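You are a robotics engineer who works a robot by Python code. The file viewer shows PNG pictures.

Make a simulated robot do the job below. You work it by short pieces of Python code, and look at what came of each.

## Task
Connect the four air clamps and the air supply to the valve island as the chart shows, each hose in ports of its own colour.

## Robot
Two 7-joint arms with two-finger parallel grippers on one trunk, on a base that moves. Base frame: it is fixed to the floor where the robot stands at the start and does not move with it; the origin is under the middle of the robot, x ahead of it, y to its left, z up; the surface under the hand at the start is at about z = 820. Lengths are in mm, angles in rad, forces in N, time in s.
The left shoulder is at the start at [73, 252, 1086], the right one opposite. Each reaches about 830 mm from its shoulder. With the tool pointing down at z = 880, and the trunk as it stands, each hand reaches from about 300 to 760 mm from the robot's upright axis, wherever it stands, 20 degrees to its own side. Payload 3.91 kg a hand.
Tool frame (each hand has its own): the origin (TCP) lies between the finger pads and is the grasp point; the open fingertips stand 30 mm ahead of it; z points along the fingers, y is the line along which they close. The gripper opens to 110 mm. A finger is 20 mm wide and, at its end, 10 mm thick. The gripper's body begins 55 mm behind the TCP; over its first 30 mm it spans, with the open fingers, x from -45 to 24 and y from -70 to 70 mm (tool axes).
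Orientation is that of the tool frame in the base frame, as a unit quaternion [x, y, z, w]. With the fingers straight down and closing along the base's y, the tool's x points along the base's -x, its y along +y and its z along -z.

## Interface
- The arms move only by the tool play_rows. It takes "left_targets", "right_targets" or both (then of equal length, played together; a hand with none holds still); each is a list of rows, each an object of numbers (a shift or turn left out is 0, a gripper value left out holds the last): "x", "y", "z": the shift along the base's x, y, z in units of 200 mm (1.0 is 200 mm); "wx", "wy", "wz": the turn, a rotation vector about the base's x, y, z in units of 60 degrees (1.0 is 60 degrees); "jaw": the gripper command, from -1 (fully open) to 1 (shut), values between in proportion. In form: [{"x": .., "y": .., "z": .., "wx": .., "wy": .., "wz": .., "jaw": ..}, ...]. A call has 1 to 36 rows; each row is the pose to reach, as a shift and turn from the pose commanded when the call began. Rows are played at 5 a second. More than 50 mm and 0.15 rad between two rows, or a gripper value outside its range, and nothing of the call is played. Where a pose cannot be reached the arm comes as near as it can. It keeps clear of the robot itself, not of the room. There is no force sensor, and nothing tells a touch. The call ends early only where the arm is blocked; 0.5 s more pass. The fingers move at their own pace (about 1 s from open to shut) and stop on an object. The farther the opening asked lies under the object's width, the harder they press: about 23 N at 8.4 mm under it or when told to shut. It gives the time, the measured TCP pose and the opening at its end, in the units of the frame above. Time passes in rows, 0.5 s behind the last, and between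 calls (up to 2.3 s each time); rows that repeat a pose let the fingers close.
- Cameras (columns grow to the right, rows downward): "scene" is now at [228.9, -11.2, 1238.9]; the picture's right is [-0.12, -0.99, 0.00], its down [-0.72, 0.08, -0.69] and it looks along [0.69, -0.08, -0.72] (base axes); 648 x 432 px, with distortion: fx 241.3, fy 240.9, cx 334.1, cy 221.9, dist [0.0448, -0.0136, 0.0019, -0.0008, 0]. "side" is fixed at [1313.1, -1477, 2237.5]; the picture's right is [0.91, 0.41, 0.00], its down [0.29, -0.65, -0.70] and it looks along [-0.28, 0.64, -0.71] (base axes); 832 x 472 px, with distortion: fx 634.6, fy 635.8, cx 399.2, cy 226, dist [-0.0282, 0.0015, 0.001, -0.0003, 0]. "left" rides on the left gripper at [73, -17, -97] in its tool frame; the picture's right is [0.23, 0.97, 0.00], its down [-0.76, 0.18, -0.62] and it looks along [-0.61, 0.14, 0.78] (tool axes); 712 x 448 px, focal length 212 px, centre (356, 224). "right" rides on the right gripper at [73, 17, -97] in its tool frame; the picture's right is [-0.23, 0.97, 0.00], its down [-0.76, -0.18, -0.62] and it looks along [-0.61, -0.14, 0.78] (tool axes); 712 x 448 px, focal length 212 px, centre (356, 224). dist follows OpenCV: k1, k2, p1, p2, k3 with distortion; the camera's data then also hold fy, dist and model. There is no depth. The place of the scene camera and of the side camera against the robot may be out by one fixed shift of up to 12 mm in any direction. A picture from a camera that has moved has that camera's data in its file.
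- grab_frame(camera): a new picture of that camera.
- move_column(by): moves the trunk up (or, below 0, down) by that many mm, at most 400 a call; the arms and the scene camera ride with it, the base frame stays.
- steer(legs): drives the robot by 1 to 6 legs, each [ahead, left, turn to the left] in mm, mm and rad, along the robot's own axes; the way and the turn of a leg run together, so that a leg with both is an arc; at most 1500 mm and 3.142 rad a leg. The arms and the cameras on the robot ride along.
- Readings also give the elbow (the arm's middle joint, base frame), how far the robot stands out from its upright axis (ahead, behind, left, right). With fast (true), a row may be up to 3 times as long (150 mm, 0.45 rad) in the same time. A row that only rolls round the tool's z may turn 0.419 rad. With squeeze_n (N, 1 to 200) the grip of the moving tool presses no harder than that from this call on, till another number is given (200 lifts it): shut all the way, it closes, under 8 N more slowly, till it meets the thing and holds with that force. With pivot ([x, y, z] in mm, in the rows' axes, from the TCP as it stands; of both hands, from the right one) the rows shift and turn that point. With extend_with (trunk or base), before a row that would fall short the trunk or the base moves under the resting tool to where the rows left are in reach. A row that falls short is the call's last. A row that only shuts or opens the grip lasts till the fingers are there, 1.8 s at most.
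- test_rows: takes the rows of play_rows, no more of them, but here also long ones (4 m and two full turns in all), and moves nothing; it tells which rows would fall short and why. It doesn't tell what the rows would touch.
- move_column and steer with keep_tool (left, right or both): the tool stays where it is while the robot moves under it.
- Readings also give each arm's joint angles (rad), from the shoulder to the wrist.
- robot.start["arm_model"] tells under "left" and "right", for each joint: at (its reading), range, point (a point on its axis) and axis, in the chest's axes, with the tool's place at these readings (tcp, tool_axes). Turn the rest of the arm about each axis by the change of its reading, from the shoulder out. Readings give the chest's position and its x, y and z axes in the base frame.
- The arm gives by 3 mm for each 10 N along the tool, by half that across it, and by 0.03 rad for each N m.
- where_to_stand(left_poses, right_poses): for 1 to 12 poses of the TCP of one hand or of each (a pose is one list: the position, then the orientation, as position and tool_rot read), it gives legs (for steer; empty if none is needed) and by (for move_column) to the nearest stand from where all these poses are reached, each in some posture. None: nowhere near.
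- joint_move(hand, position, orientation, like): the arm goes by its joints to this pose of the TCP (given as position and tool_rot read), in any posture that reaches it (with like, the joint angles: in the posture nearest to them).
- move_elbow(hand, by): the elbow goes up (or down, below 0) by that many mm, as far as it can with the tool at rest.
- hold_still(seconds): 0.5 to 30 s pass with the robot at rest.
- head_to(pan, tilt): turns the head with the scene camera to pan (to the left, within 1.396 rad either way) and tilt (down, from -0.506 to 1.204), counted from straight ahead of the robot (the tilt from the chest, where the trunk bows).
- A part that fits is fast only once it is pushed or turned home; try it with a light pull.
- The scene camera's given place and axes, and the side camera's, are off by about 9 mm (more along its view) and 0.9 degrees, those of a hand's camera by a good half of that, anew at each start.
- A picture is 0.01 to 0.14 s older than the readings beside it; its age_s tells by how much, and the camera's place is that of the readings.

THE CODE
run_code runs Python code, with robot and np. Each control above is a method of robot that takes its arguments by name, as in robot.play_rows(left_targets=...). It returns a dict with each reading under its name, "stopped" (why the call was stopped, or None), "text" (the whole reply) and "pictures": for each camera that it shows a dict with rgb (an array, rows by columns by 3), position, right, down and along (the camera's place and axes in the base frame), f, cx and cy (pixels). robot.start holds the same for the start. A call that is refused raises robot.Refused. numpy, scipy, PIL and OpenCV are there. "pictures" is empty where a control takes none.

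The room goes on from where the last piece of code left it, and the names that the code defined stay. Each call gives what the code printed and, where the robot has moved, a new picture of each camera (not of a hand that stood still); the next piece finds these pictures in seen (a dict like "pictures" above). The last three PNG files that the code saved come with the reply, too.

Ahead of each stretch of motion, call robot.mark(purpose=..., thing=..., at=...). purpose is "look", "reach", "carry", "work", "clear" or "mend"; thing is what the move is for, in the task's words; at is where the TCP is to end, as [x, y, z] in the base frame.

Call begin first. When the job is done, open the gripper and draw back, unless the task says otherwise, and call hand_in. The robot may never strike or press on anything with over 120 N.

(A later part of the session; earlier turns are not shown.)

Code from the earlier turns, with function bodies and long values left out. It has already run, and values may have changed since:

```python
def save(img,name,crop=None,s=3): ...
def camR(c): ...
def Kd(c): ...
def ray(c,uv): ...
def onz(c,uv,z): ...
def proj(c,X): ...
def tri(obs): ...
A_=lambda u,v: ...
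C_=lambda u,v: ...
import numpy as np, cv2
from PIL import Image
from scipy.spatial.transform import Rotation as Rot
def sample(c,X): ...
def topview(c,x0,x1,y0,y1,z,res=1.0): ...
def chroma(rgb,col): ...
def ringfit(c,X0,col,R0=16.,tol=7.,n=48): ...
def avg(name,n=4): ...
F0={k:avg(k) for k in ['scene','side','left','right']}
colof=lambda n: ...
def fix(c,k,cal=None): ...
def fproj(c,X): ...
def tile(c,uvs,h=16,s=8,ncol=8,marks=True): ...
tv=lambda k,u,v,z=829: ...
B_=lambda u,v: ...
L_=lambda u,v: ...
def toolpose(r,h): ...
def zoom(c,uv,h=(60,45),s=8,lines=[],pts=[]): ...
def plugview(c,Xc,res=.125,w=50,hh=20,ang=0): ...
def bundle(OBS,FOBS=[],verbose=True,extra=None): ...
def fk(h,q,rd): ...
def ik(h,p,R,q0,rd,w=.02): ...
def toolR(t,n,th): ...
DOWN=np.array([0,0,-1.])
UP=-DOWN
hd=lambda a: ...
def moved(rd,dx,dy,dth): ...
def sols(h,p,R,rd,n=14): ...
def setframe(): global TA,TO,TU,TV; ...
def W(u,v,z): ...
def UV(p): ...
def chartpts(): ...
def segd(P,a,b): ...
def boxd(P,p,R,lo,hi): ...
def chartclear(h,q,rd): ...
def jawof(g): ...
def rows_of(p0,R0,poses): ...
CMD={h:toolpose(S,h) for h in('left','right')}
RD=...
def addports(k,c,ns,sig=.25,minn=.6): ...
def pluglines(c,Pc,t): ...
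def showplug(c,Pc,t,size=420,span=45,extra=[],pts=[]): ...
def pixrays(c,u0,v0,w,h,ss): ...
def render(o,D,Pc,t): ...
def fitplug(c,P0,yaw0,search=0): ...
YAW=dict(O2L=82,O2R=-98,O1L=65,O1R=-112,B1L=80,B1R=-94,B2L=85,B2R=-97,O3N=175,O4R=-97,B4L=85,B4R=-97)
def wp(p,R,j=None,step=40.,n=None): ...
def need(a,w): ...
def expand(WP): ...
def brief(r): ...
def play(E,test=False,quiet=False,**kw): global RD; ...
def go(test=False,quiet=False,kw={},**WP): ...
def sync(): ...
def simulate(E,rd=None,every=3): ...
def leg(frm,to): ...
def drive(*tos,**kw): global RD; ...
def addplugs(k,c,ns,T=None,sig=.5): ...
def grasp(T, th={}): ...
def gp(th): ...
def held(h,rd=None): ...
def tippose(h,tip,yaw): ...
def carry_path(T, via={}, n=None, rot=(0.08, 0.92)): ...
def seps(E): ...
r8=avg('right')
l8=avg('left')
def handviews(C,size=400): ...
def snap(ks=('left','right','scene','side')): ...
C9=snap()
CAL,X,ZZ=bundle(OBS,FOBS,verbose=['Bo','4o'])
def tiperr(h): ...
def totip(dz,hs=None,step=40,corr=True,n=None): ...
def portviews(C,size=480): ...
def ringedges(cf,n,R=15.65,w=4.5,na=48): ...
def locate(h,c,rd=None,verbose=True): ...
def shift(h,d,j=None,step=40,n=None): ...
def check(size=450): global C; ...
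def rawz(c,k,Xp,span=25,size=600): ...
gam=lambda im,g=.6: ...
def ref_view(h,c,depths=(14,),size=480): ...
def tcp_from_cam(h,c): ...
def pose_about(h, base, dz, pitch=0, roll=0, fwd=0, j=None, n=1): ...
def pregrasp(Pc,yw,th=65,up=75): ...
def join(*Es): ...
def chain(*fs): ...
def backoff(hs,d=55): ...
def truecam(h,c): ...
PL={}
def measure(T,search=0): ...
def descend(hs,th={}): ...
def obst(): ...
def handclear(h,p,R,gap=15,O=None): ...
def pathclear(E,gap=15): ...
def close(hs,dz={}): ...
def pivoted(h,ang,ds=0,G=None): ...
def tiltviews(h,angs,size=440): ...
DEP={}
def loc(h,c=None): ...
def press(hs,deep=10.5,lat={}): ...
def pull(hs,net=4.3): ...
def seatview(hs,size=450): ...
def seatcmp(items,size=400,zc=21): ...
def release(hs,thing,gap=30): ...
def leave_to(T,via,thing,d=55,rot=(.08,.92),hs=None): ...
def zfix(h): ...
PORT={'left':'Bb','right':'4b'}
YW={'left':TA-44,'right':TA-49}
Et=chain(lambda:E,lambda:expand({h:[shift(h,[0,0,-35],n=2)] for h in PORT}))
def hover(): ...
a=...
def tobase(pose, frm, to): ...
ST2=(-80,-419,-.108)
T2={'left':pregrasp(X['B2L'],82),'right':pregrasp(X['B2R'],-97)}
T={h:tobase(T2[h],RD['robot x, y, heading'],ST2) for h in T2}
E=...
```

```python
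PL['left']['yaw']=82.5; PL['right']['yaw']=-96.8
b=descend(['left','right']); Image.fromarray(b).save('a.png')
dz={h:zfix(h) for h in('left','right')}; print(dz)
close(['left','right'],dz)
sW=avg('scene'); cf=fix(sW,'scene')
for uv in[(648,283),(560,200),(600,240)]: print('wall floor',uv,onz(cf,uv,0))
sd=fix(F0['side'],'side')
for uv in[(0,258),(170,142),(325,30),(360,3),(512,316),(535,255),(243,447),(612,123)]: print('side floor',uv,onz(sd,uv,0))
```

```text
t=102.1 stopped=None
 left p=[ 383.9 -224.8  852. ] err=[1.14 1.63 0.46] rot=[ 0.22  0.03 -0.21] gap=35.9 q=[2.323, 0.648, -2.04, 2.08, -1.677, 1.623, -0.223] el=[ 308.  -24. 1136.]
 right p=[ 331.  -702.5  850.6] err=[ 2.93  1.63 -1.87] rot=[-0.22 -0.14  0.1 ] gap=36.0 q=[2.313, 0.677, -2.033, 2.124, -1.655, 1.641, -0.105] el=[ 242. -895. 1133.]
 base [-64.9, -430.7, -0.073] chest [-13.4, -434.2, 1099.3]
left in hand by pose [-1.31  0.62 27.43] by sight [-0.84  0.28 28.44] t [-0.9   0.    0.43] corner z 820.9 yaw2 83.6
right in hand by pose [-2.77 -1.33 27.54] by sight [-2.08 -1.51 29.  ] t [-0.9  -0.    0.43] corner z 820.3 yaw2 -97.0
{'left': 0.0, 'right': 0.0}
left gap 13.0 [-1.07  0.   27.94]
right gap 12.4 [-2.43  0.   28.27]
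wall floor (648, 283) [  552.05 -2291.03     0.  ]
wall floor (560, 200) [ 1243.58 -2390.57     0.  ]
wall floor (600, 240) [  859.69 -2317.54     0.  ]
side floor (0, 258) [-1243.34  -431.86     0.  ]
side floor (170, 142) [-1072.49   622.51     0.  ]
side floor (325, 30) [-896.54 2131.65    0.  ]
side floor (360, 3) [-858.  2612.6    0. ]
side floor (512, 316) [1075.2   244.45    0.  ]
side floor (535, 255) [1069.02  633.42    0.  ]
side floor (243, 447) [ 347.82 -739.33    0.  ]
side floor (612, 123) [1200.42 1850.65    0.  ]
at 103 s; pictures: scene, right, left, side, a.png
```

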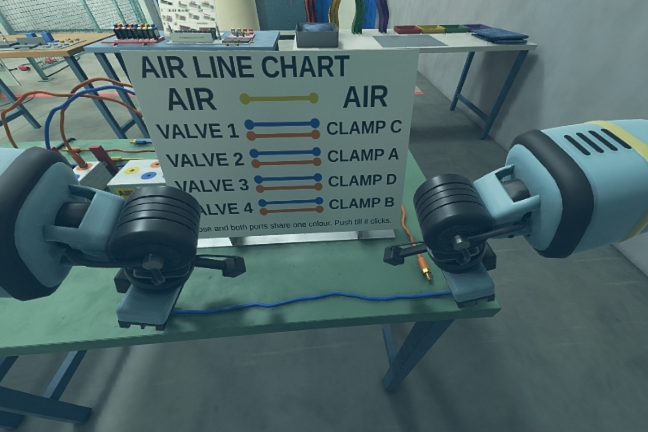

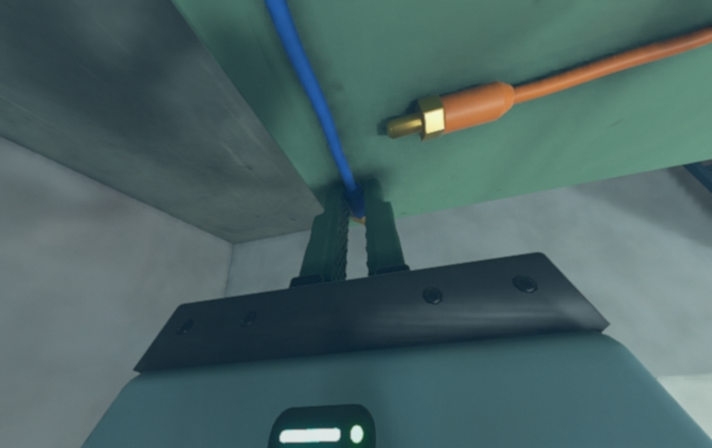

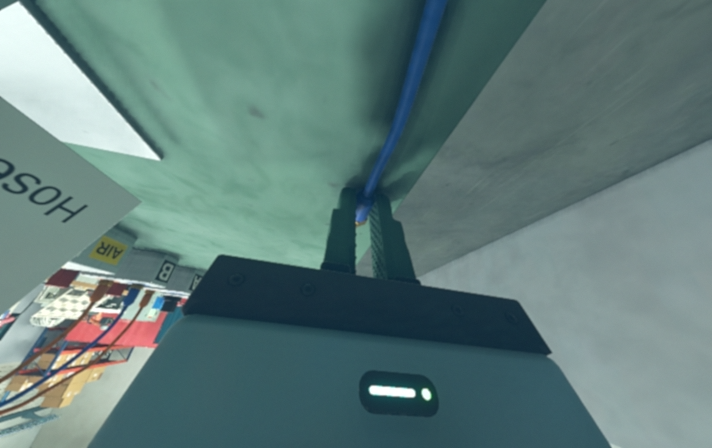

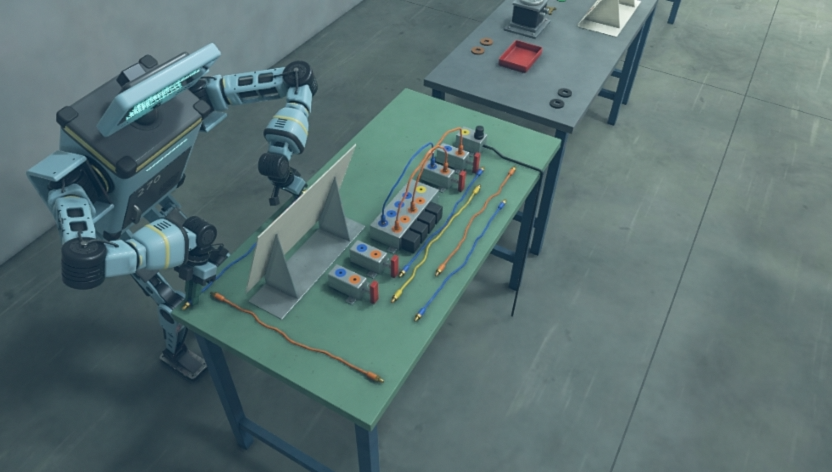

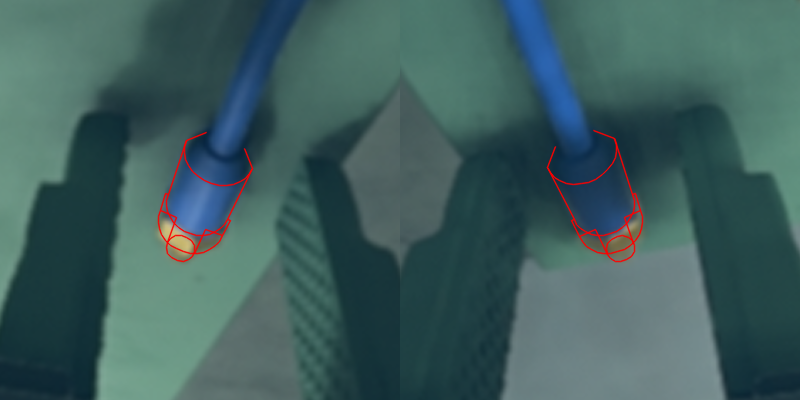

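```python
PORT={'left':'Ab','right':'2b'}
qi={'left':np.array([2.0,.5,-1.65,1.6,-2.7,.8,1.2]),'right':np.array([2.1,.45,-1.8,1.35,-2.7,1.1,1.6])}
def at(stand):
    x,y,th=RD['robot x, y, heading']; return moved(RD,stand[0]-x,stand[1]-y,stand[2]-th)
for st in[(20,240,-.25),(0,280,-.3),(30,300,-.3),(-10,200,-.2)]:
    rd=at(st); print(st)
    for h,ys in(('left',(-25,-35,-45)),('right',(-15,-25))):
        for yl in ys:
            p,R=tippose(h,X[PORT[h]]-UP*14,TA+yl); q,e=ik(h,p,R,qi[h],rd); print('  ',h,yl,round(e,2),q,min(chartclear(h,q,rd).values()),{k:min(v) for k,v in handclear(h,p,R,30).items()})
```

```text
(20, 240, -0.25)
   left -25 0.0 [ 1.92  0.57 -1.61  1.59 -2.8   0.76  1.29] 385 {'blocks': 10, 'lever': 86, 'knob': 81, 'plugs': 31}
   left -35 0.0 [ 1.97  0.62 -1.68  1.55 -2.67  0.52  1.14] 400 {'blocks': 10, 'lever': 83, 'knob': 72, 'plugs': 26}
   left -45 0.0 [ 2.13  0.61 -1.93  1.47 -2.53  0.21  1.09] 416 {'blocks': 10, 'lever': 80, 'knob': 56, 'plugs': 23}
   right -15 0.0 [ 2.07  0.55 -1.82  1.42 -2.78  0.94  1.6 ] 56 {'blocks': 11, 'lever': 197, 'knob': 353, 'plugs': 33}
   right -25 0.0 [ 2.06  0.46 -1.81  1.36 -2.75  1.13  1.67] 75 {'blocks': 11, 'lever': 181, 'knob': 336, 'plugs': 30}
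(0, 280, -0.3)
   left -25 0.0 [ 1.93  0.52 -1.61  1.48 -2.78  0.75  1.29] 385 {'blocks': 10, 'lever': 86, 'knob': 81, 'plugs': 31}
   left -35 0.0 [ 1.97  0.57 -1.67  1.44 -2.65  0.51  1.14] 400 {'blocks': 10, 'lever': 83, 'knob': 72, 'plugs': 26}
   left -45 0.0 [ 2.12  0.56 -1.92  1.37 -2.47  0.21  1.07] 416 {'blocks': 10, 'lever': 80, 'knob': 56, 'plugs': 23}
   right -15 0.0 [ 2.06  0.46 -1.82  1.19 -2.72  0.77  1.5 ] 56 {'blocks': 11, 'lever': 197, 'knob': 353, 'plugs': 33}
   right -25 0.0 [ 2.05  0.37 -1.81  1.13 -2.71  0.96  1.58] 75 {'blocks': 11, 'lever': 181, 'knob': 336, 'plugs': 30}
(30, 300, -0.3)
   left -25 0.0 [ 1.92  0.49 -1.61  1.56 -2.83  0.85  1.34] 385 {'blocks': 10, 'lever': 86, 'knob': 81, 'plugs': 31}
   left -35 0.0 [ 1.94  0.55 -1.64  1.54 -2.73  0.62  1.2 ] 400 {'blocks': 10, 'lever': 83, 'knob': 72, 'plugs': 26}
   left -45 0.0 [ 2.03  0.58 -1.77  1.48 -2.54  0.36  1.04] 416 {'blocks': 10, 'lever': 80, 'knob': 56, 'plugs': 23}
   right -15 0.0 [ 2.07  0.57 -1.83  1.34 -2.76  0.8   1.53] 56 {'blocks': 11, 'lever': 197, 'knob': 353, 'plugs': 33}
   right -25 0.0 [ 2.06  0.49 -1.82  1.3  -2.75  0.99  1.61] 75 {'blocks': 11, 'lever': 181, 'knob': 336, 'plugs': 30}
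(-10, 200, -0.2)
   left -25 0.0 [ 1.95  0.56 -1.64  1.46 -2.71  0.61  1.2 ] 385 {'blocks': 10, 'lever': 86, 'knob': 81, 'plugs': 31}
   left -35 0.0 [ 2.05  0.58 -1.79  1.4  -2.53  0.34  1.06] 400 {'blocks': 10, 'lever': 83, 'knob': 72, 'plugs': 26}
   left -45 0.0 [ 1.88  0.6  -1.5   1.3  -1.76  0.33  0.03] 416 {'blocks': 10, 'lever': 80, 'knob': 56, 'plugs': 23}
   right -15 0.0 [ 2.06  0.49 -1.82  1.35 -2.76  0.98  1.61] 56 {'blocks': 11, 'lever': 197, 'knob': 353, 'plugs': 33}
   right -25 0.0 [ 2.05  0.39 -1.81  1.27 -2.73  1.15  1.67] 75 {'blocks': 11, 'lever': 181, 'knob': 336, 'plugs': 30}
at 103 s; pictures: none, as the robot has not moved
```

```python
YW={'left':TA-25,'right':TA-22}
T={h:tippose(h,X[PORT[h]]+UP*12,YW[h]) for h in PORT}
robot.mark(purpose='carry',thing='blue hose (valve 2 to clamp A)',at=T['right'][0].round(1).tolist())
go(quiet=True,left=[shift('left',UP*20,n=1),shift('left',UP*85-TV*14,n=2)],right=[shift('right',UP*20,n=1),shift('right',UP*85+TV*14,n=2)])
drive((-10,200,-.2))
print({h:UV(held(h)[0]) for h in PORT})
E=carry_path(T,dict(left=[W(-190,370,955),W(-45,300,955)],right=[W(-220,-10,955),W(-50,-25,955)]),rot=(.0,.85))
seps(E); simulate(E,every=2); pathclear(E)
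Et=chain(lambda:E,lambda:expand({h:[shift(h,[0,0,-35],n=2)] for h in PORT})); ok=play(Et,test=True)
```

```text
t=110.0 stopped=None
 left p=[457.6 345.3 937. ] err=[0. 0. 0.] rot=[0. 0. 0.] gap=13.0 q=[2.471, 0.646, -1.934, 2.084, -1.491, 1.738, -0.265] el=[ 402.  563. 1183.]
 right p=[347.9 -95.3 936.6] err=[0. 0. 0.] rot=[0. 0. 0.] gap=12.4 q=[2.45, 0.677, -1.904, 2.142, -1.457, 1.772, -0.126] el=[ 231. -288. 1174.]
 base [-15.2, 205.8, -0.193] chest [40.7, 198.1, 1099.8]
{'left': array([-312.53,  439.39,  912.16]), 'right': array([-376.39,  -37.47,  912.06])}
plug sep [470. 444. 414. 384. 357. 336. 324. 320. 321. 323.] min wrist 310 min cam 243
left ik err 0.0 end q [ 1.89  0.53 -1.47  1.46 -2.63  0.68  1.02] elbow [ 424.  526. 1029.] chart {'up': 710, 'fore': 486, 'wrist': 420, 'body': 384, 'cam': 428}
right ik err 0.0 end q [ 2.06  0.47 -1.73  1.33 -2.73  1.13  1.57] elbow [ 290. -233. 1071.] chart {'up': 223, 'fore': 79, 'wrist': 91, 'body': 57, 'cam': 88}
left {'blocks': [58, 85, 36, 47], 'lever': [172, 202, 94, 118], 'knob': [98, 127, 94, 91], 'plugs': [116, 146, 32, 58]}
right {'blocks': [56, 83, 37, 48], 'lever': [192, 214, 210, 209], 'knob': [338, 344, 395, 386], 'plugs': [111, 133, 33, 60]}
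22 rows: every row is in reach
at 110 s; pictures: scene, right, left, side
```

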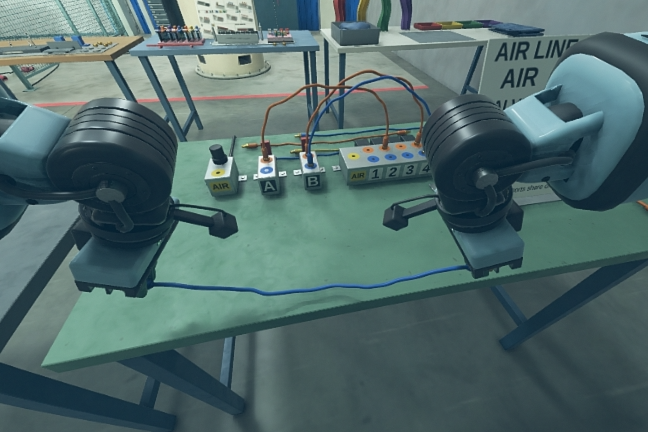

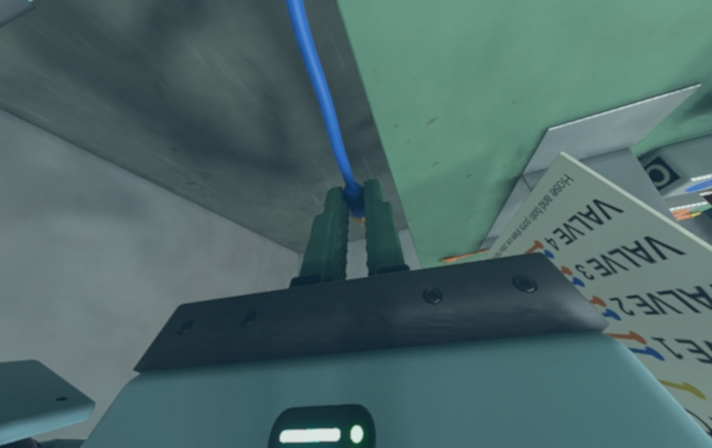

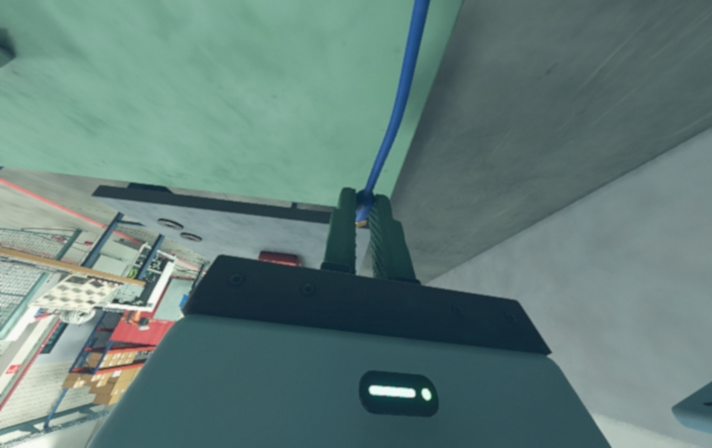

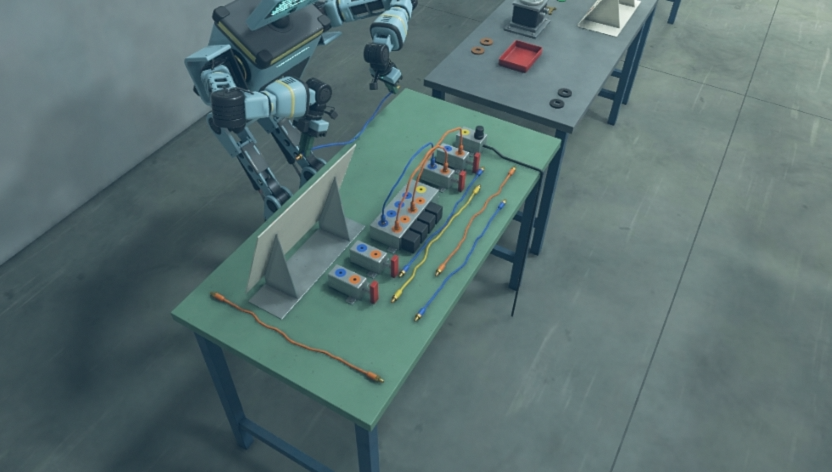

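```python
E=carry_path(T,dict(left=[W(-215,405,950),W(-60,315,955)],right=[W(-255,-35,950),W(-65,-35,955)]),rot=(.0,.8))
seps(E); simulate(E,every=2); pathclear(E)
if play(E,test=True):
    play(E); check()
```

```text
plug sep [479. 474. 465. 448. 420. 386. 355. 337. 329. 326. 325.] min wrist 319 min cam 252
left ik err 0.0 end q [ 1.9   0.53 -1.49  1.46 -2.63  0.68  1.03] elbow [ 424.  526. 1032.] chart {'up': 710, 'fore': 486, 'wrist': 420, 'body': 384, 'cam': 444}
right ik err 0.0 end q [ 2.06  0.47 -1.73  1.33 -2.74  1.13  1.57] elbow [ 290. -233. 1071.] chart {'up': 223, 'fore': 79, 'wrist': 90, 'body': 54, 'cam': 88}
left {'blocks': [58, 85, 36, 47], 'lever': [172, 202, 94, 118], 'knob': [98, 127, 93, 91], 'plugs': [116, 146, 32, 58]}
right {'blocks': [56, 83, 37, 48], 'lever': [192, 214, 212, 209], 'knob': [341, 347, 400, 389], 'plugs': [111, 133, 33, 60]}
21 rows: every row is in reach
t=114.7 stopped=None
 left p=[732.2 172.  933. ] err=[-0.08 -2.39  0.19] rot=[0.14 0.12 0.21] gap=13.0 q=[1.925, 0.531, -1.541, 1.456, -2.642, 0.665, 1.084] el=[ 424.  525. 1042.]
 right p=[ 697.5 -149.5  931.7] err=[ 1.46 -0.01 -2.41] rot=[-0.22 -0.24  0.28] gap=12.4 q=[2.051, 0.461, -1.742, 1.321, -2.745, 1.117, 1.583] el=[ 289. -236. 1072.]
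 base [-15.2, 205.7, -0.193] chest [40.4, 198.3, 1102.1]
left true-cmd [ 0.21 -2.72 -0.41]  tip [ 0.11 -2.56 11.5 ] gap 13.0
right true-cmd [ 0.49  0.31 -1.21]  tip [ 0.61  0.25 10.86] gap 12.4
at 115 s; pictures: scene, right, left, side, a.png
```

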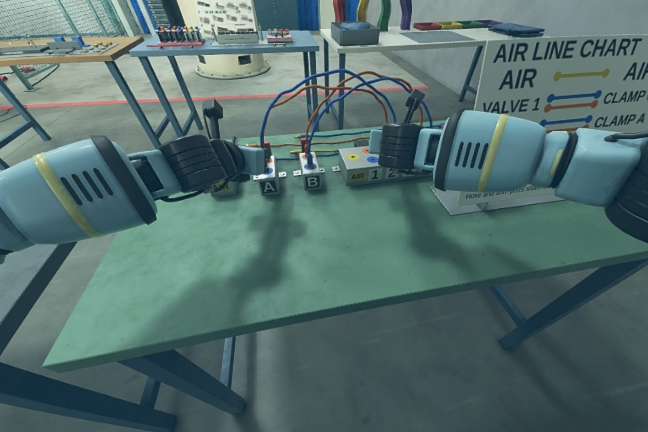

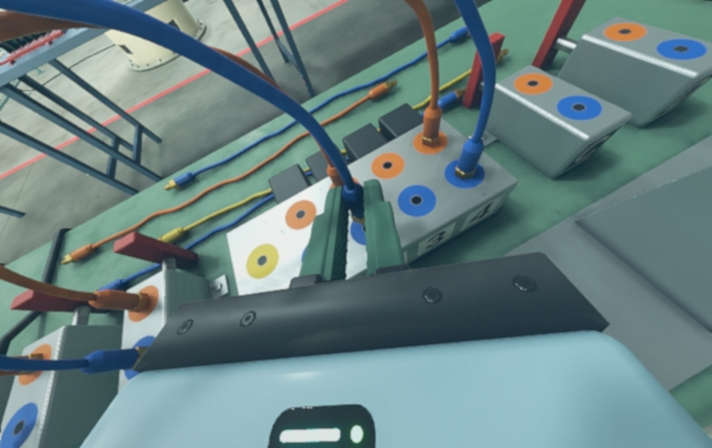

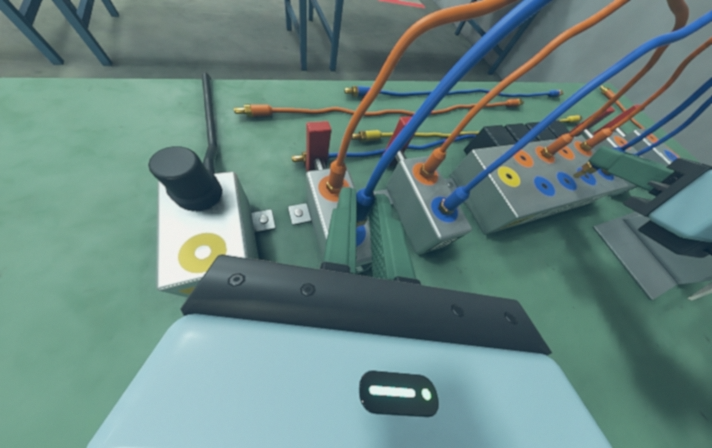

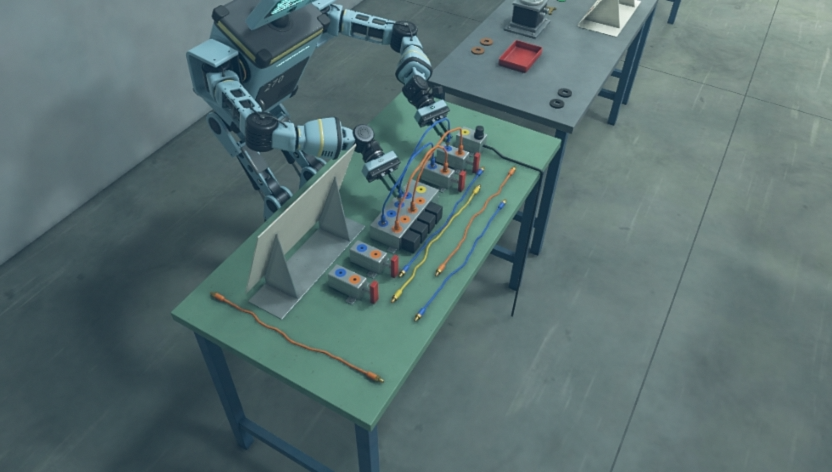

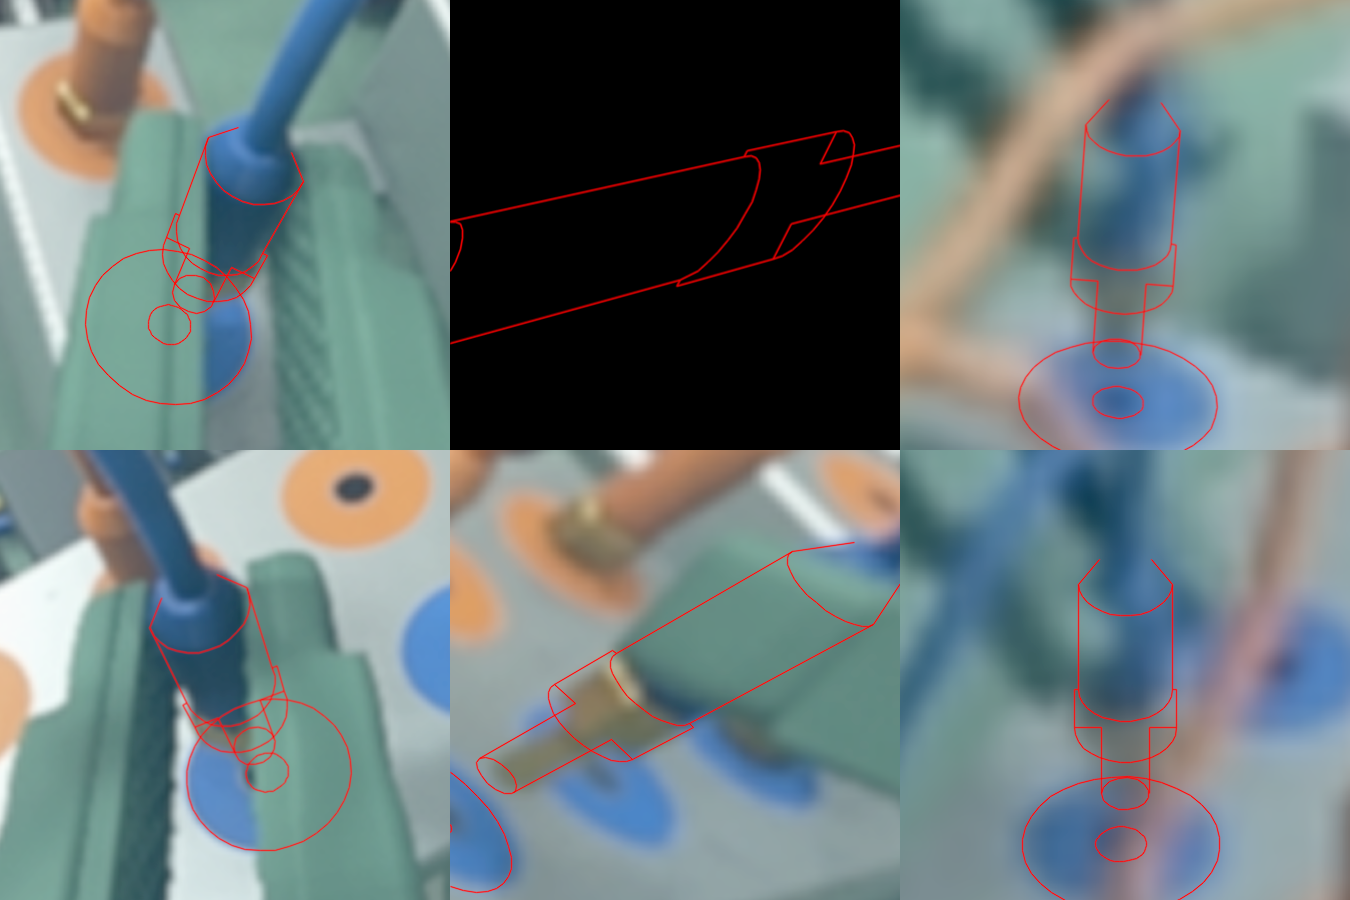

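```python
NB={'left':.3,'right':-.3}
robot.mark(purpose='work',thing='blue hose into valve 2 and clamp A',at=(CMD['right'][0]-UP*25).round(1).tolist())
press(['left','right'])
a=seatview(['left','right'])
if all(DEP[h]['press']<-11.5 for h in PORT):
    print(pull(['left','right'])); a=np.vstack([a,seatview(['left','right'])])
Image.fromarray(a).save('a.png')
```

```text
left pressed: tip [ -0.16  -0.25 -13.48] lag 8.5 gap 13.0 q5 -2.693
right pressed: tip [  0.12   0.03 -13.61] lag 8.5 gap 12.4 q5 -2.779
left pulled: tip [ -0.2   -0.25 -13.41] rise 0.07 lag -4.0 gap 13.0
right pulled: tip [ -0.03   0.09 -13.59] rise 0.02 lag -3.9 gap 12.4
True
at 118 s; pictures: scene, right, left, side, a.png
```

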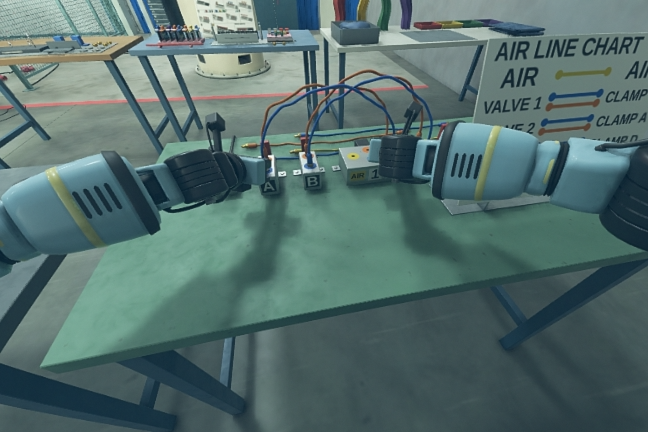

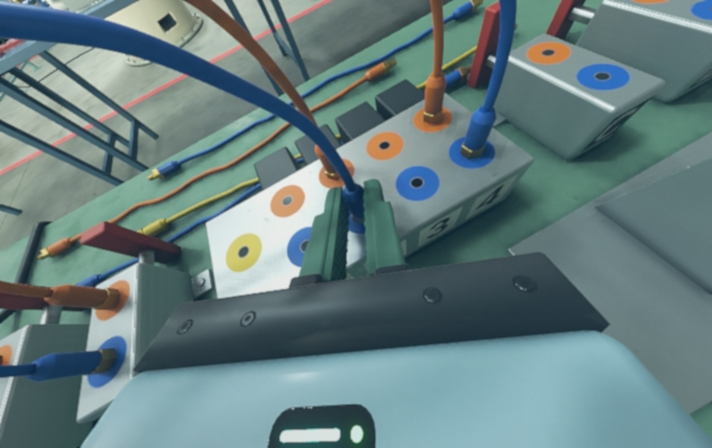

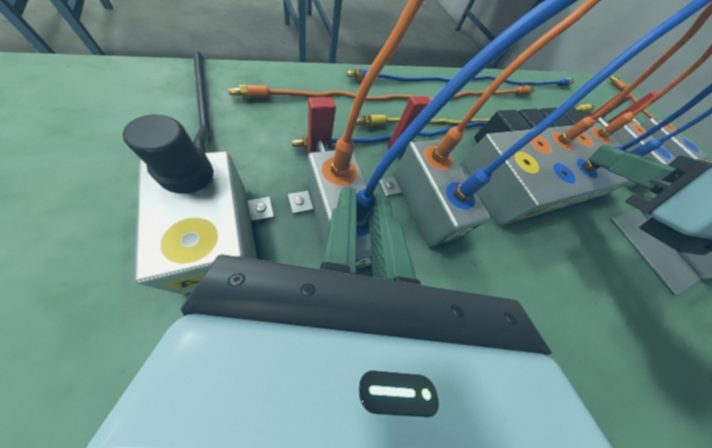

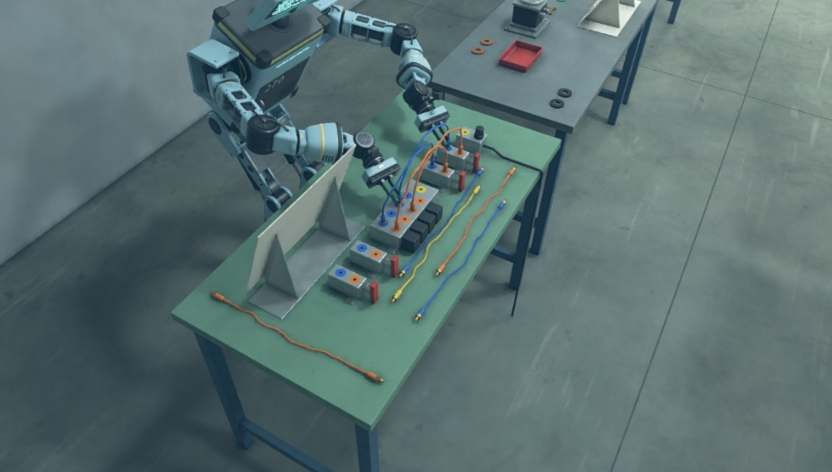

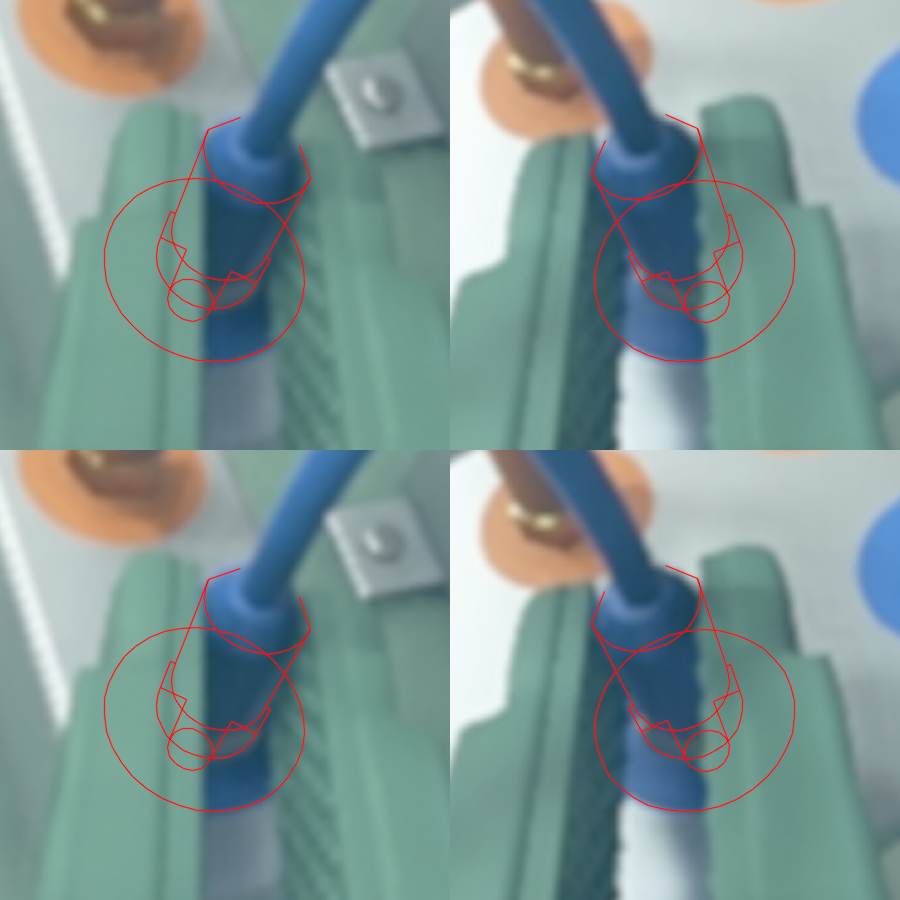

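```python
C=snap(('left','right'))
a=seatcmp([('right',C['right'],'4o'),('right',C['right'],'4b'),('right',C['right'],'Bb'),('left',C['left'],'Bo')],400,20)
b=seatcmp([('left',C['left'],'4o'),('left',C['left'],'2o'),('left',C['left'],'Ao'),('left',C['left'],'Bb')],400,20)
Image.fromarray(np.vstack([a,b])).save('a.png')
sd=fix(avg('side'),'side'); sd0=fix(F0['side'],'side')
T_=[]
for n,(u,v),yw in[('B3L',(407,233),84),('B3R',(905,291),-97),('YL',(497,214),82),('YR',(997,274),-97),('O4L',(362,135),84),('O4R',(858,199),-96),('B4L',(535,117),82),('B4R',(1029,190),-97),('O3F',(1264,230),-4),('O3N',(1213,726),175)]:
    P0=onz(sd0,tv('side',u,v),828); Pc,y2=fitplug(sd0,P0,yw,4); print(n,UV(Pc),round(y2-TA,1),UV(X[n]) if n in X else '')
    if n not in X: X[n]=Pc
    YAW[n]=y2; T_.append(showplug(sd0,Pc,hd(y2),260))
Image.fromarray(np.vstack([np.hstack(T_[:5]),np.hstack(T_[5:])])).save('b.png')
lc=locate('left',C9['left'],verbose=False)[2]; rc=locate('right',C9['right'],verbose=False)[2]; rc8=locate('right',r8,verbose=False)[2]; lc8=locate('left',l8,verbose=False)[2]
for n,cs in[('B3L',[lc]),('B3R',[rc,rc8]),('YL',[lc,lc8]),('YR',[lc]),('O4L',[lc,lc8]),('O4R',[rc,rc8]),('B4L',[lc,rc]),('B4R',[rc,rc8]),('O3F',[rc,rc8])]:
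    r=[fitplug(c,X[n],YAW[n],4) for c in cs]; print(n,[(UV(a).round(1).tolist(),round(b-TA,1)) for a,b in r])
```

```text
B3L [129.61 268.9  828.  ] 90.4 
B3R [ 129.36 -232.78  828.  ] -93.9 
YL [158.64 177.74 828.  ] 91.1 
YR [ 158.35 -321.12  828.  ] -90.6 
O4L [221.88 321.85 828.  ] 89.4 
O4R [ 218.12 -173.64  828.  ] -91.0 [ 218.18 -175.75  829.11]
B4L [260.49 156.25 828.  ] 89.0 [259.89 157.67 827.76]
B4R [ 246.55 -345.68  828.  ] -92.6 [ 246.23 -345.59  827.95]
O3F [ 235.91 -582.57  828.  ] 2.5 
O3N [-261.58 -588.01  828.  ] 179.0 [-263.17 -588.72  828.4 ]
B3L [([130.0, 259.3, 828.0], np.float64(87.1))]
B3R [([129.0, -234.8, 828.0], np.float64(-92.4)), ([129.4, -234.0, 828.0], np.float64(-90.9))]
YL [([160.4, 170.4, 828.0], np.float64(89.0)), ([158.6, 166.5, 828.0], np.float64(82.1))]
YR [([160.3, -324.3, 828.0], np.float64(-88.5))]
O4L [([223.1, 328.8, 828.0], np.float64(88.1)), ([222.7, 328.2, 828.0], np.float64(88.2))]
O4R [([218.3, -175.3, 829.1], np.float64(-87.5)), ([218.1, -175.6, 829.1], np.float64(-88.2))]
B4L [([260.7, 158.3, 827.8], np.float64(86.1)), ([259.7, 157.8, 827.8], np.float64(86.3))]
B4R [([246.6, -346.0, 827.9], np.float64(-89.8)), ([246.2, -345.4, 827.9], np.float64(-90.1))]
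O3F [([239.7, -585.1, 828.0], np.float64(-2.1)), ([237.4, -584.0, 828.0], np.float64(-1.7))]
at 118 s; pictures: a.png, b.png
```

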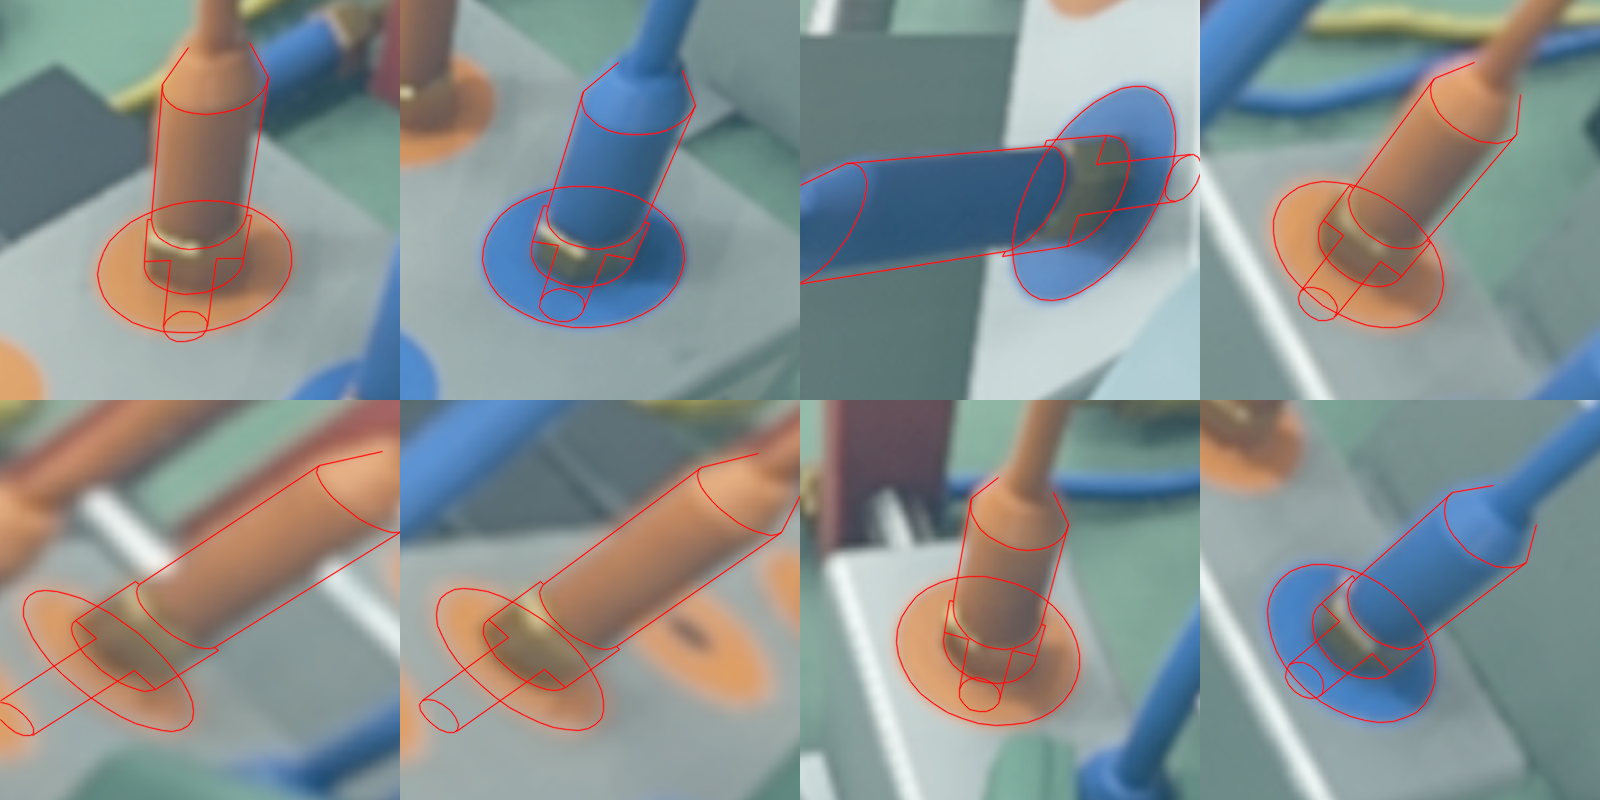

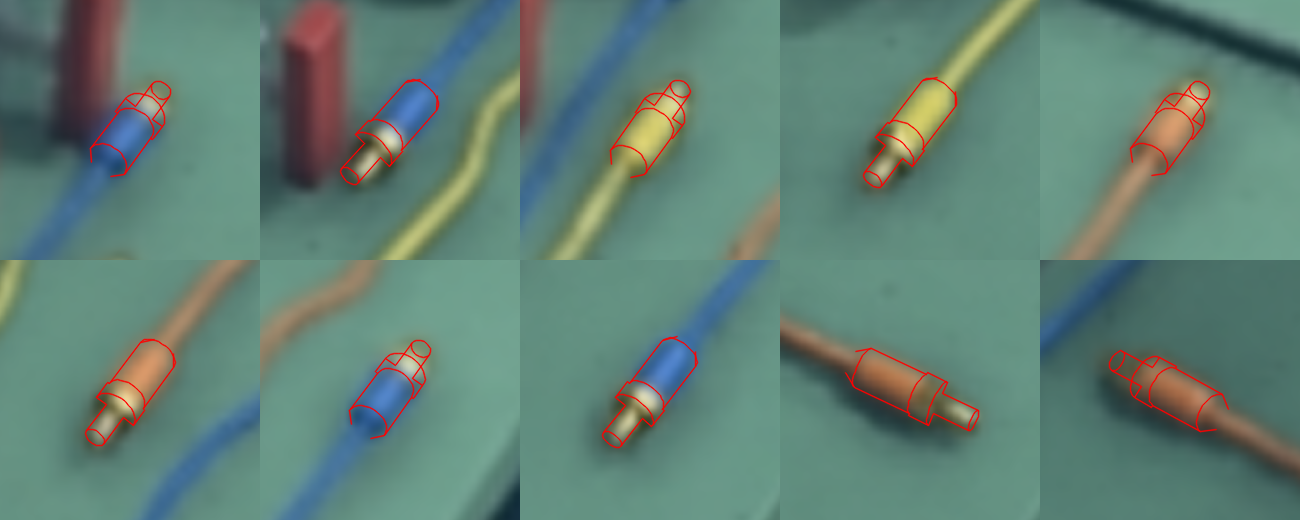

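```python
X['B3L']=W(130,267.5,828); X['B3R']=W(129.2,-234.3,828); X['YL']=W(159.5,175,828); X['YR']=W(159.5,-323,828); X['O4L']=W(222.8,328,828); X['O4R']=W(218.2,-175.4,828)
X['B4L']=W(260.2,157.8,828); X['B4R']=W(246.4,-345.7,828); X['O3F']=W(238,-584.3,828); X['O3N']=W(-262.5,-588.5,828)
YAW.update({k:v+TA for k,v in dict(B3L=89.5,B3R=-92,YL=89.5,YR=-89.5,O4L=88.5,O4R=-88.5,B4L=87,B4R=-90.5,O3F=-1,O3N=180).items()})
def stand(u,v,dh=0,h0=180): p=W(u,v,0); return (p[0],p[1],np.radians(TA+h0+dh))
def nomtip(n,yaw,th,dz=-14,bias=3.5):
    R=toolR(DOWN,hd(TA+180+yaw),th); return X[n]+UP*(dz+33+bias)-R@gp(th),R
def elb(h,q,rd): return round(fk(h,q,rd)[2][3][2])
qp={'left':np.array([2.3,.5,-1.95,1.8,-1.6,1.7,-.35]),'right':np.array([2.3,.5,-1.95,1.8,-1.6,1.7,-.35])}
for st in[(700,-160,0),(730,-200,0),(730,-240,0),(720,-150,10)]:
    rd=at(stand(*st)); print(st)
    for h,n,yl,th in[('left','Cb',-15,57),('left','Cb',-30,57),('left','Db',-15,57),('left','Co',-25,65),('left','Do',-20,65),('right','1b',0,65),('right','1b',12,65),('right','3b',0,65),('right','3o',0,65),('right','1o',10,65)]:
        p,R=nomtip(n,yl,th); q,e=ik(h,p,R,qi[h],rd); print('  ',n,yl,round(e,2),q,elb(h,q,rd),{k:min(v) for k,v in handclear(h,p,R,26).items()} if st[0]==700 else '')
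    print('   picks',[(n,round(ik(h,*pregrasp(X[n],YAW[n],th,0)[:2],qp[h],rd)[1],2),ik(h,*pregrasp(X[n],YAW[n],th,0)[:2],qp[h],rd)[0][[1,3,5]].tolist().__repr__()[:0]+str(ik(h,*pregrasp(X[n],YAW[n],th,0)[:2],qp[h],rd)[0][[1,3,5]])) for h,n,th in[('left','B4R',57),('right','B4L',65),('left','B3R',57),('right','B3L',65),('left','O4R',65),('right','O4L',65)]])
```

```text
(700, -160, 0)
   Cb -15 0.0 [ 1.99  0.58 -1.65  1.7  -2.62  0.92  1.26] 1054 {'blocks': 9, 'lever': 4, 'knob': 587, 'plugs': 73}
   Cb -30 0.0 [ 2.07  0.65 -1.76  1.66 -2.42  0.58  0.99] 1075 {'blocks': 9, 'lever': 4, 'knob': 608, 'plugs': 89}
   Db -15 0.0 [ 2.02  0.84 -1.69  1.76 -2.54  0.73  1.14] 1066 {'blocks': 9, 'lever': 4, 'knob': 697, 'plugs': 176}
   Co -25 0.0 [ 1.8   0.74 -1.51  1.92 -2.84  0.8   1.21] 1013 {'blocks': 10, 'lever': 0, 'knob': 606, 'plugs': 89}
   Do -20 0.0 [ 1.88  0.99 -1.61  1.96 -2.84  0.67  1.26] 1043 {'blocks': 10, 'lever': 7, 'knob': 708, 'plugs': 199}
   1b 0 0.0 [ 2.22  0.58 -2.04  1.78 -2.84  1.06  1.82] 1110 {'blocks': 10, 'lever': 87, 'knob': 306, 'plugs': 10}
   1b 12 0.32 [ 1.67  0.72 -1.29  1.79 -2.84  0.92  1.12] 984 {'blocks': 10, 'lever': 64, 'knob': 283, 'plugs': 19}
   3b 0 0.0 [ 2.06  0.37 -1.82  1.65 -2.83  1.22  1.7 ] 1068 {'blocks': 10, 'lever': 87, 'knob': 402, 'plugs': 10}
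   3o 0 0.0 [ 2.09  0.4  -1.87  1.84 -2.84  1.35  1.79] 1077 {'blocks': 11, 'lever': 89, 'knob': 404, 'plugs': 17}
   1o 10 1.45 [ 1.9   0.8  -1.6   1.97 -2.84  1.02  1.39] 1039 {'blocks': 10, 'lever': 72, 'knob': 295, 'plugs': 18}
   picks [('B4R', 0.0, '[0.38 1.88 1.76]'), ('B4L', 0.0, '[0.87 2.08 1.65]'), ('B3R', 0.0, '[-0.05  1.09  1.8 ]'), ('B3L', 0.0, '[0.84 1.5  1.5 ]'), ('O4R', 0.0, '[-0.03  1.4   1.74]'), ('O4L', 0.0, '[1.18 1.84 1.55]')]
(730, -200, 0)
   Cb -15 0.0 [ 1.99  0.43 -1.64  1.52 -2.59  0.89  1.23] 1053 
   Cb -30 0.0 [ 2.06  0.5  -1.74  1.48 -2.36  0.57  0.95] 1072 
   Db -15 0.0 [ 2.02  0.7  -1.68  1.62 -2.52  0.74  1.13] 1063 
   Co -25 0.0 [ 1.9   0.59 -1.62  1.76 -2.84  0.78  1.29] 1031 
   Do -20 0.0 [ 1.9   0.84 -1.62  1.84 -2.83  0.7   1.28] 1040 
   1b 0 0.0 [ 2.2   0.64 -2.02  1.68 -2.84  0.92  1.76] 1105 
   1b 12 0.0 [ 2.05  0.76 -1.81  1.67 -2.84  0.68  1.46] 1070 
   3b 0 0.0 [ 2.06  0.44 -1.82  1.59 -2.83  1.09  1.66] 1069 
   3o 0 0.0 [ 2.12  0.48 -1.9   1.79 -2.84  1.21  1.77] 1085 
   1o 10 0.32 [ 1.43  0.77 -1.    1.88 -2.84  0.96  0.95] 943 
   picks [('B4R', 0.0, '[0.27 1.68 1.84]'), ('B4L', 0.0, '[0.92 1.96 1.62]'), ('B3R', 0.0, '[-0.27  0.66  1.79]'), ('B3L', 0.0, '[0.81 1.3  1.45]'), ('O4R', 0.0, '[-0.19  1.1   1.77]'), ('O4L', 0.0, '[1.15 1.65 1.48]')]
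(730, -240, 0)
   Cb -15 0.0 [ 1.98  0.33 -1.63  1.45 -2.6   0.93  1.25] 1050 
   Cb -30 0.0 [ 2.04  0.41 -1.71  1.43 -2.39  0.62  0.98] 1066 
   Db -15 0.0 [ 2.    0.6  -1.66  1.59 -2.56  0.81  1.18] 1059 
   Co -25 0.0 [ 1.78  0.48 -1.46  1.71 -2.84  0.87  1.16] 995 
   Do -20 0.0 [ 1.85  0.74 -1.55  1.83 -2.84  0.79  1.26] 1025 
   1b 0 0.29 [ 2.16  0.74 -1.96  1.69 -2.84  0.86  1.66] 1095 
   1b 12 0.0 [ 2.09  0.84 -1.86  1.66 -2.84  0.6   1.46] 1079 
   3b 0 0.0 [ 2.07  0.54 -1.83  1.64 -2.84  1.04  1.65] 1072 
   3o 0 0.0 [ 2.22  0.55 -2.04  1.84 -2.84  1.13  1.85] 1113 
   1o 10 0.0 [ 1.73  0.94 -1.4   1.88 -2.84  0.81  1.22] 1015 
   picks [('B4R', 0.0, '[0.14 1.59 1.79]'), ('B4L', 0.0, '[1.01 1.95 1.61]'), ('B3R', 1.02, '[-0.38  0.49  1.88]'), ('B3L', 0.0, '[0.85 1.24 1.42]'), ('O4R', 0.0, '[-0.33  0.89  1.79]'), ('O4L', 0.0, '[1.19 1.57 1.45]')]
(720, -150, 10)
   Cb -15 0.0 [ 2.    0.29 -1.66  1.39 -2.5   0.76  1.1 ] 1055 
   Cb -30 0.0 [ 2.06  0.34 -1.75  1.33 -2.13  0.47  0.68] 1071 
   Db -15 0.0 [ 2.04  0.52 -1.72  1.45 -2.38  0.6   0.97] 1068 
   Co -25 0.0 [ 1.93  0.47 -1.65  1.64 -2.75  0.63  1.19] 1036 
   Do -20 0.0 [ 1.95  0.69 -1.67  1.69 -2.72  0.54  1.16] 1045 
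   1b 0 0.0 [ 2.4   0.72 -2.29  1.87 -2.84  1.07  2.  ] 1148 
   1b 12 0.61 [ 1.46  0.9  -1.03  1.88 -2.84  0.97  1.06] 967 
   3b 0 0.0 [ 2.07  0.58 -1.84  1.75 -2.84  1.27  1.74] 1072 
   3o 0 0.0 [ 2.12  0.6  -1.92  1.93 -2.84  1.4   1.84] 1087 
   1o 10 1.77 [ 1.72  1.01 -1.38  2.06 -2.84  1.07  1.32] 1020 
   picks [('B4R', 0.0, '[0.18 1.62 1.82]'), ('B4L', 0.0, '[1.1  2.16 1.69]'), ('B3R', 0.32, '[-0.38  0.56  1.86]'), ('B3L', 0.0, '[1.09 1.6  1.53]'), ('O4R', 0.0, '[-0.27  1.07  1.79]'), ('O4L', 0.0, '[1.45 1.91 1.63]')]
at 118 s; pictures: none, as the robot has not moved
```

```python
release(['left','right'],'blue hose (valve 2 to clamp A)')
S3=stand(725,-165); TH={'left':54,'right':61}
T2={'left':pregrasp(X['B4R'],YAW['B4R'],54,90),'right':pregrasp(X['B4L'],YAW['B4L'],61,90)}
T={h:tobase(T2[h],RD['robot x, y, heading'],S3) for h in T2}; print({h:UV(T[h][0]) for h in T})
E=leave_to(T,dict(left=[W(-130,335,965)],right=[W(-170,-25,965)]),'')
if play(E,test=True):
    play({h:E[h][:3] for h in E},quiet=True); Cb4=snap(('left','right'))
    robot.mark(purpose='reach',thing='blue hose (valve 1 to clamp C)',at=(T2['right'][0]-UP*90).round(1).tolist())
    play({h:E[h][3:] for h in E})
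    Image.fromarray(seatcmp([('left',Cb4['left'],'Ab'),('right',Cb4['right'],'2b'),('right',Cb4['right'],'4b')],400,20)).save('b.png')
    drive(stand(-820,-680,20,0),stand(-100,-1230,90,0))
```

```text
{'left': array([-278.02,  364.76,  941.4 ]), 'right': array([-330.82, -114.28,  942.34])}
left ik err 0.0 end q [ 2.37  0.36 -1.89  1.79 -1.5   1.92 -0.22] elbow [ 431.  468. 1168.] chart {'up': 666, 'fore': 419, 'wrist': 374, 'body': 404, 'cam': 372}
right ik err 0.0 end q [ 2.43  0.84 -1.92  2.   -1.62  1.85 -0.42] elbow [ 195. -323. 1160.] chart {'up': 233, 'fore': 111, 'wrist': 108, 'body': 70, 'cam': 100}
left {'blocks': [101, 130, 49, 68], 'lever': [224, 254, 143, 169], 'knob': [144, 174, 98, 110], 'plugs': [129, 159, 45, 71]}
right {'blocks': [102, 132, 46, 66], 'lever': [228, 254, 216, 220], 'knob': [345, 355, 386, 378], 'plugs': [131, 159, 47, 74]}
22 rows: every row is in reach
t=124.3 stopped=None
 left p=[487.9 277.3 941.4] err=[ 1.08 -2.45  0.  ] rot=[ 0.1   0.   -0.04] gap=36.0 q=[2.541, 0.284, -2.077, 1.778, -1.367, 1.756, -0.255] el=[ 416.  452. 1210.]
 right p=[ 384.2 -191.3  943.3] err=[ 2.71 -0.76  0.96] rot=[ 0.29  0.01 -0.05] gap=35.8 q=[2.477, 0.827, -1.967, 1.984, -1.595, 1.826, -0.435] el=[ 194. -318. 1168.]
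 base [-15.2, 205.7, -0.193] chest [40.9, 196.7, 1098.4]
t=141.2 stopped=None
 left p=[ 388.8 -848.9  941.9] err=[0. 0. 0.] rot=[0. 0. 0.] gap=36.0 q=[2.541, 0.286, -2.077, 1.778, -1.368, 1.756, -0.255] el=[ 218. -924. 1214.]
 right p=[ 862.7 -933.1  942.3] err=[0. 0. 0.] rot=[0. 0. 0.] gap=35.8 q=[2.477, 0.827, -1.967, 1.984, -1.593, 1.826, -0.435] el=[  999. -1116.  1165.]
 base [479.9, -1346.9, 1.418] chest [488.7, -1290.6, 1097.8]
at 141 s; pictures: scene, right, left, side, b.png
```

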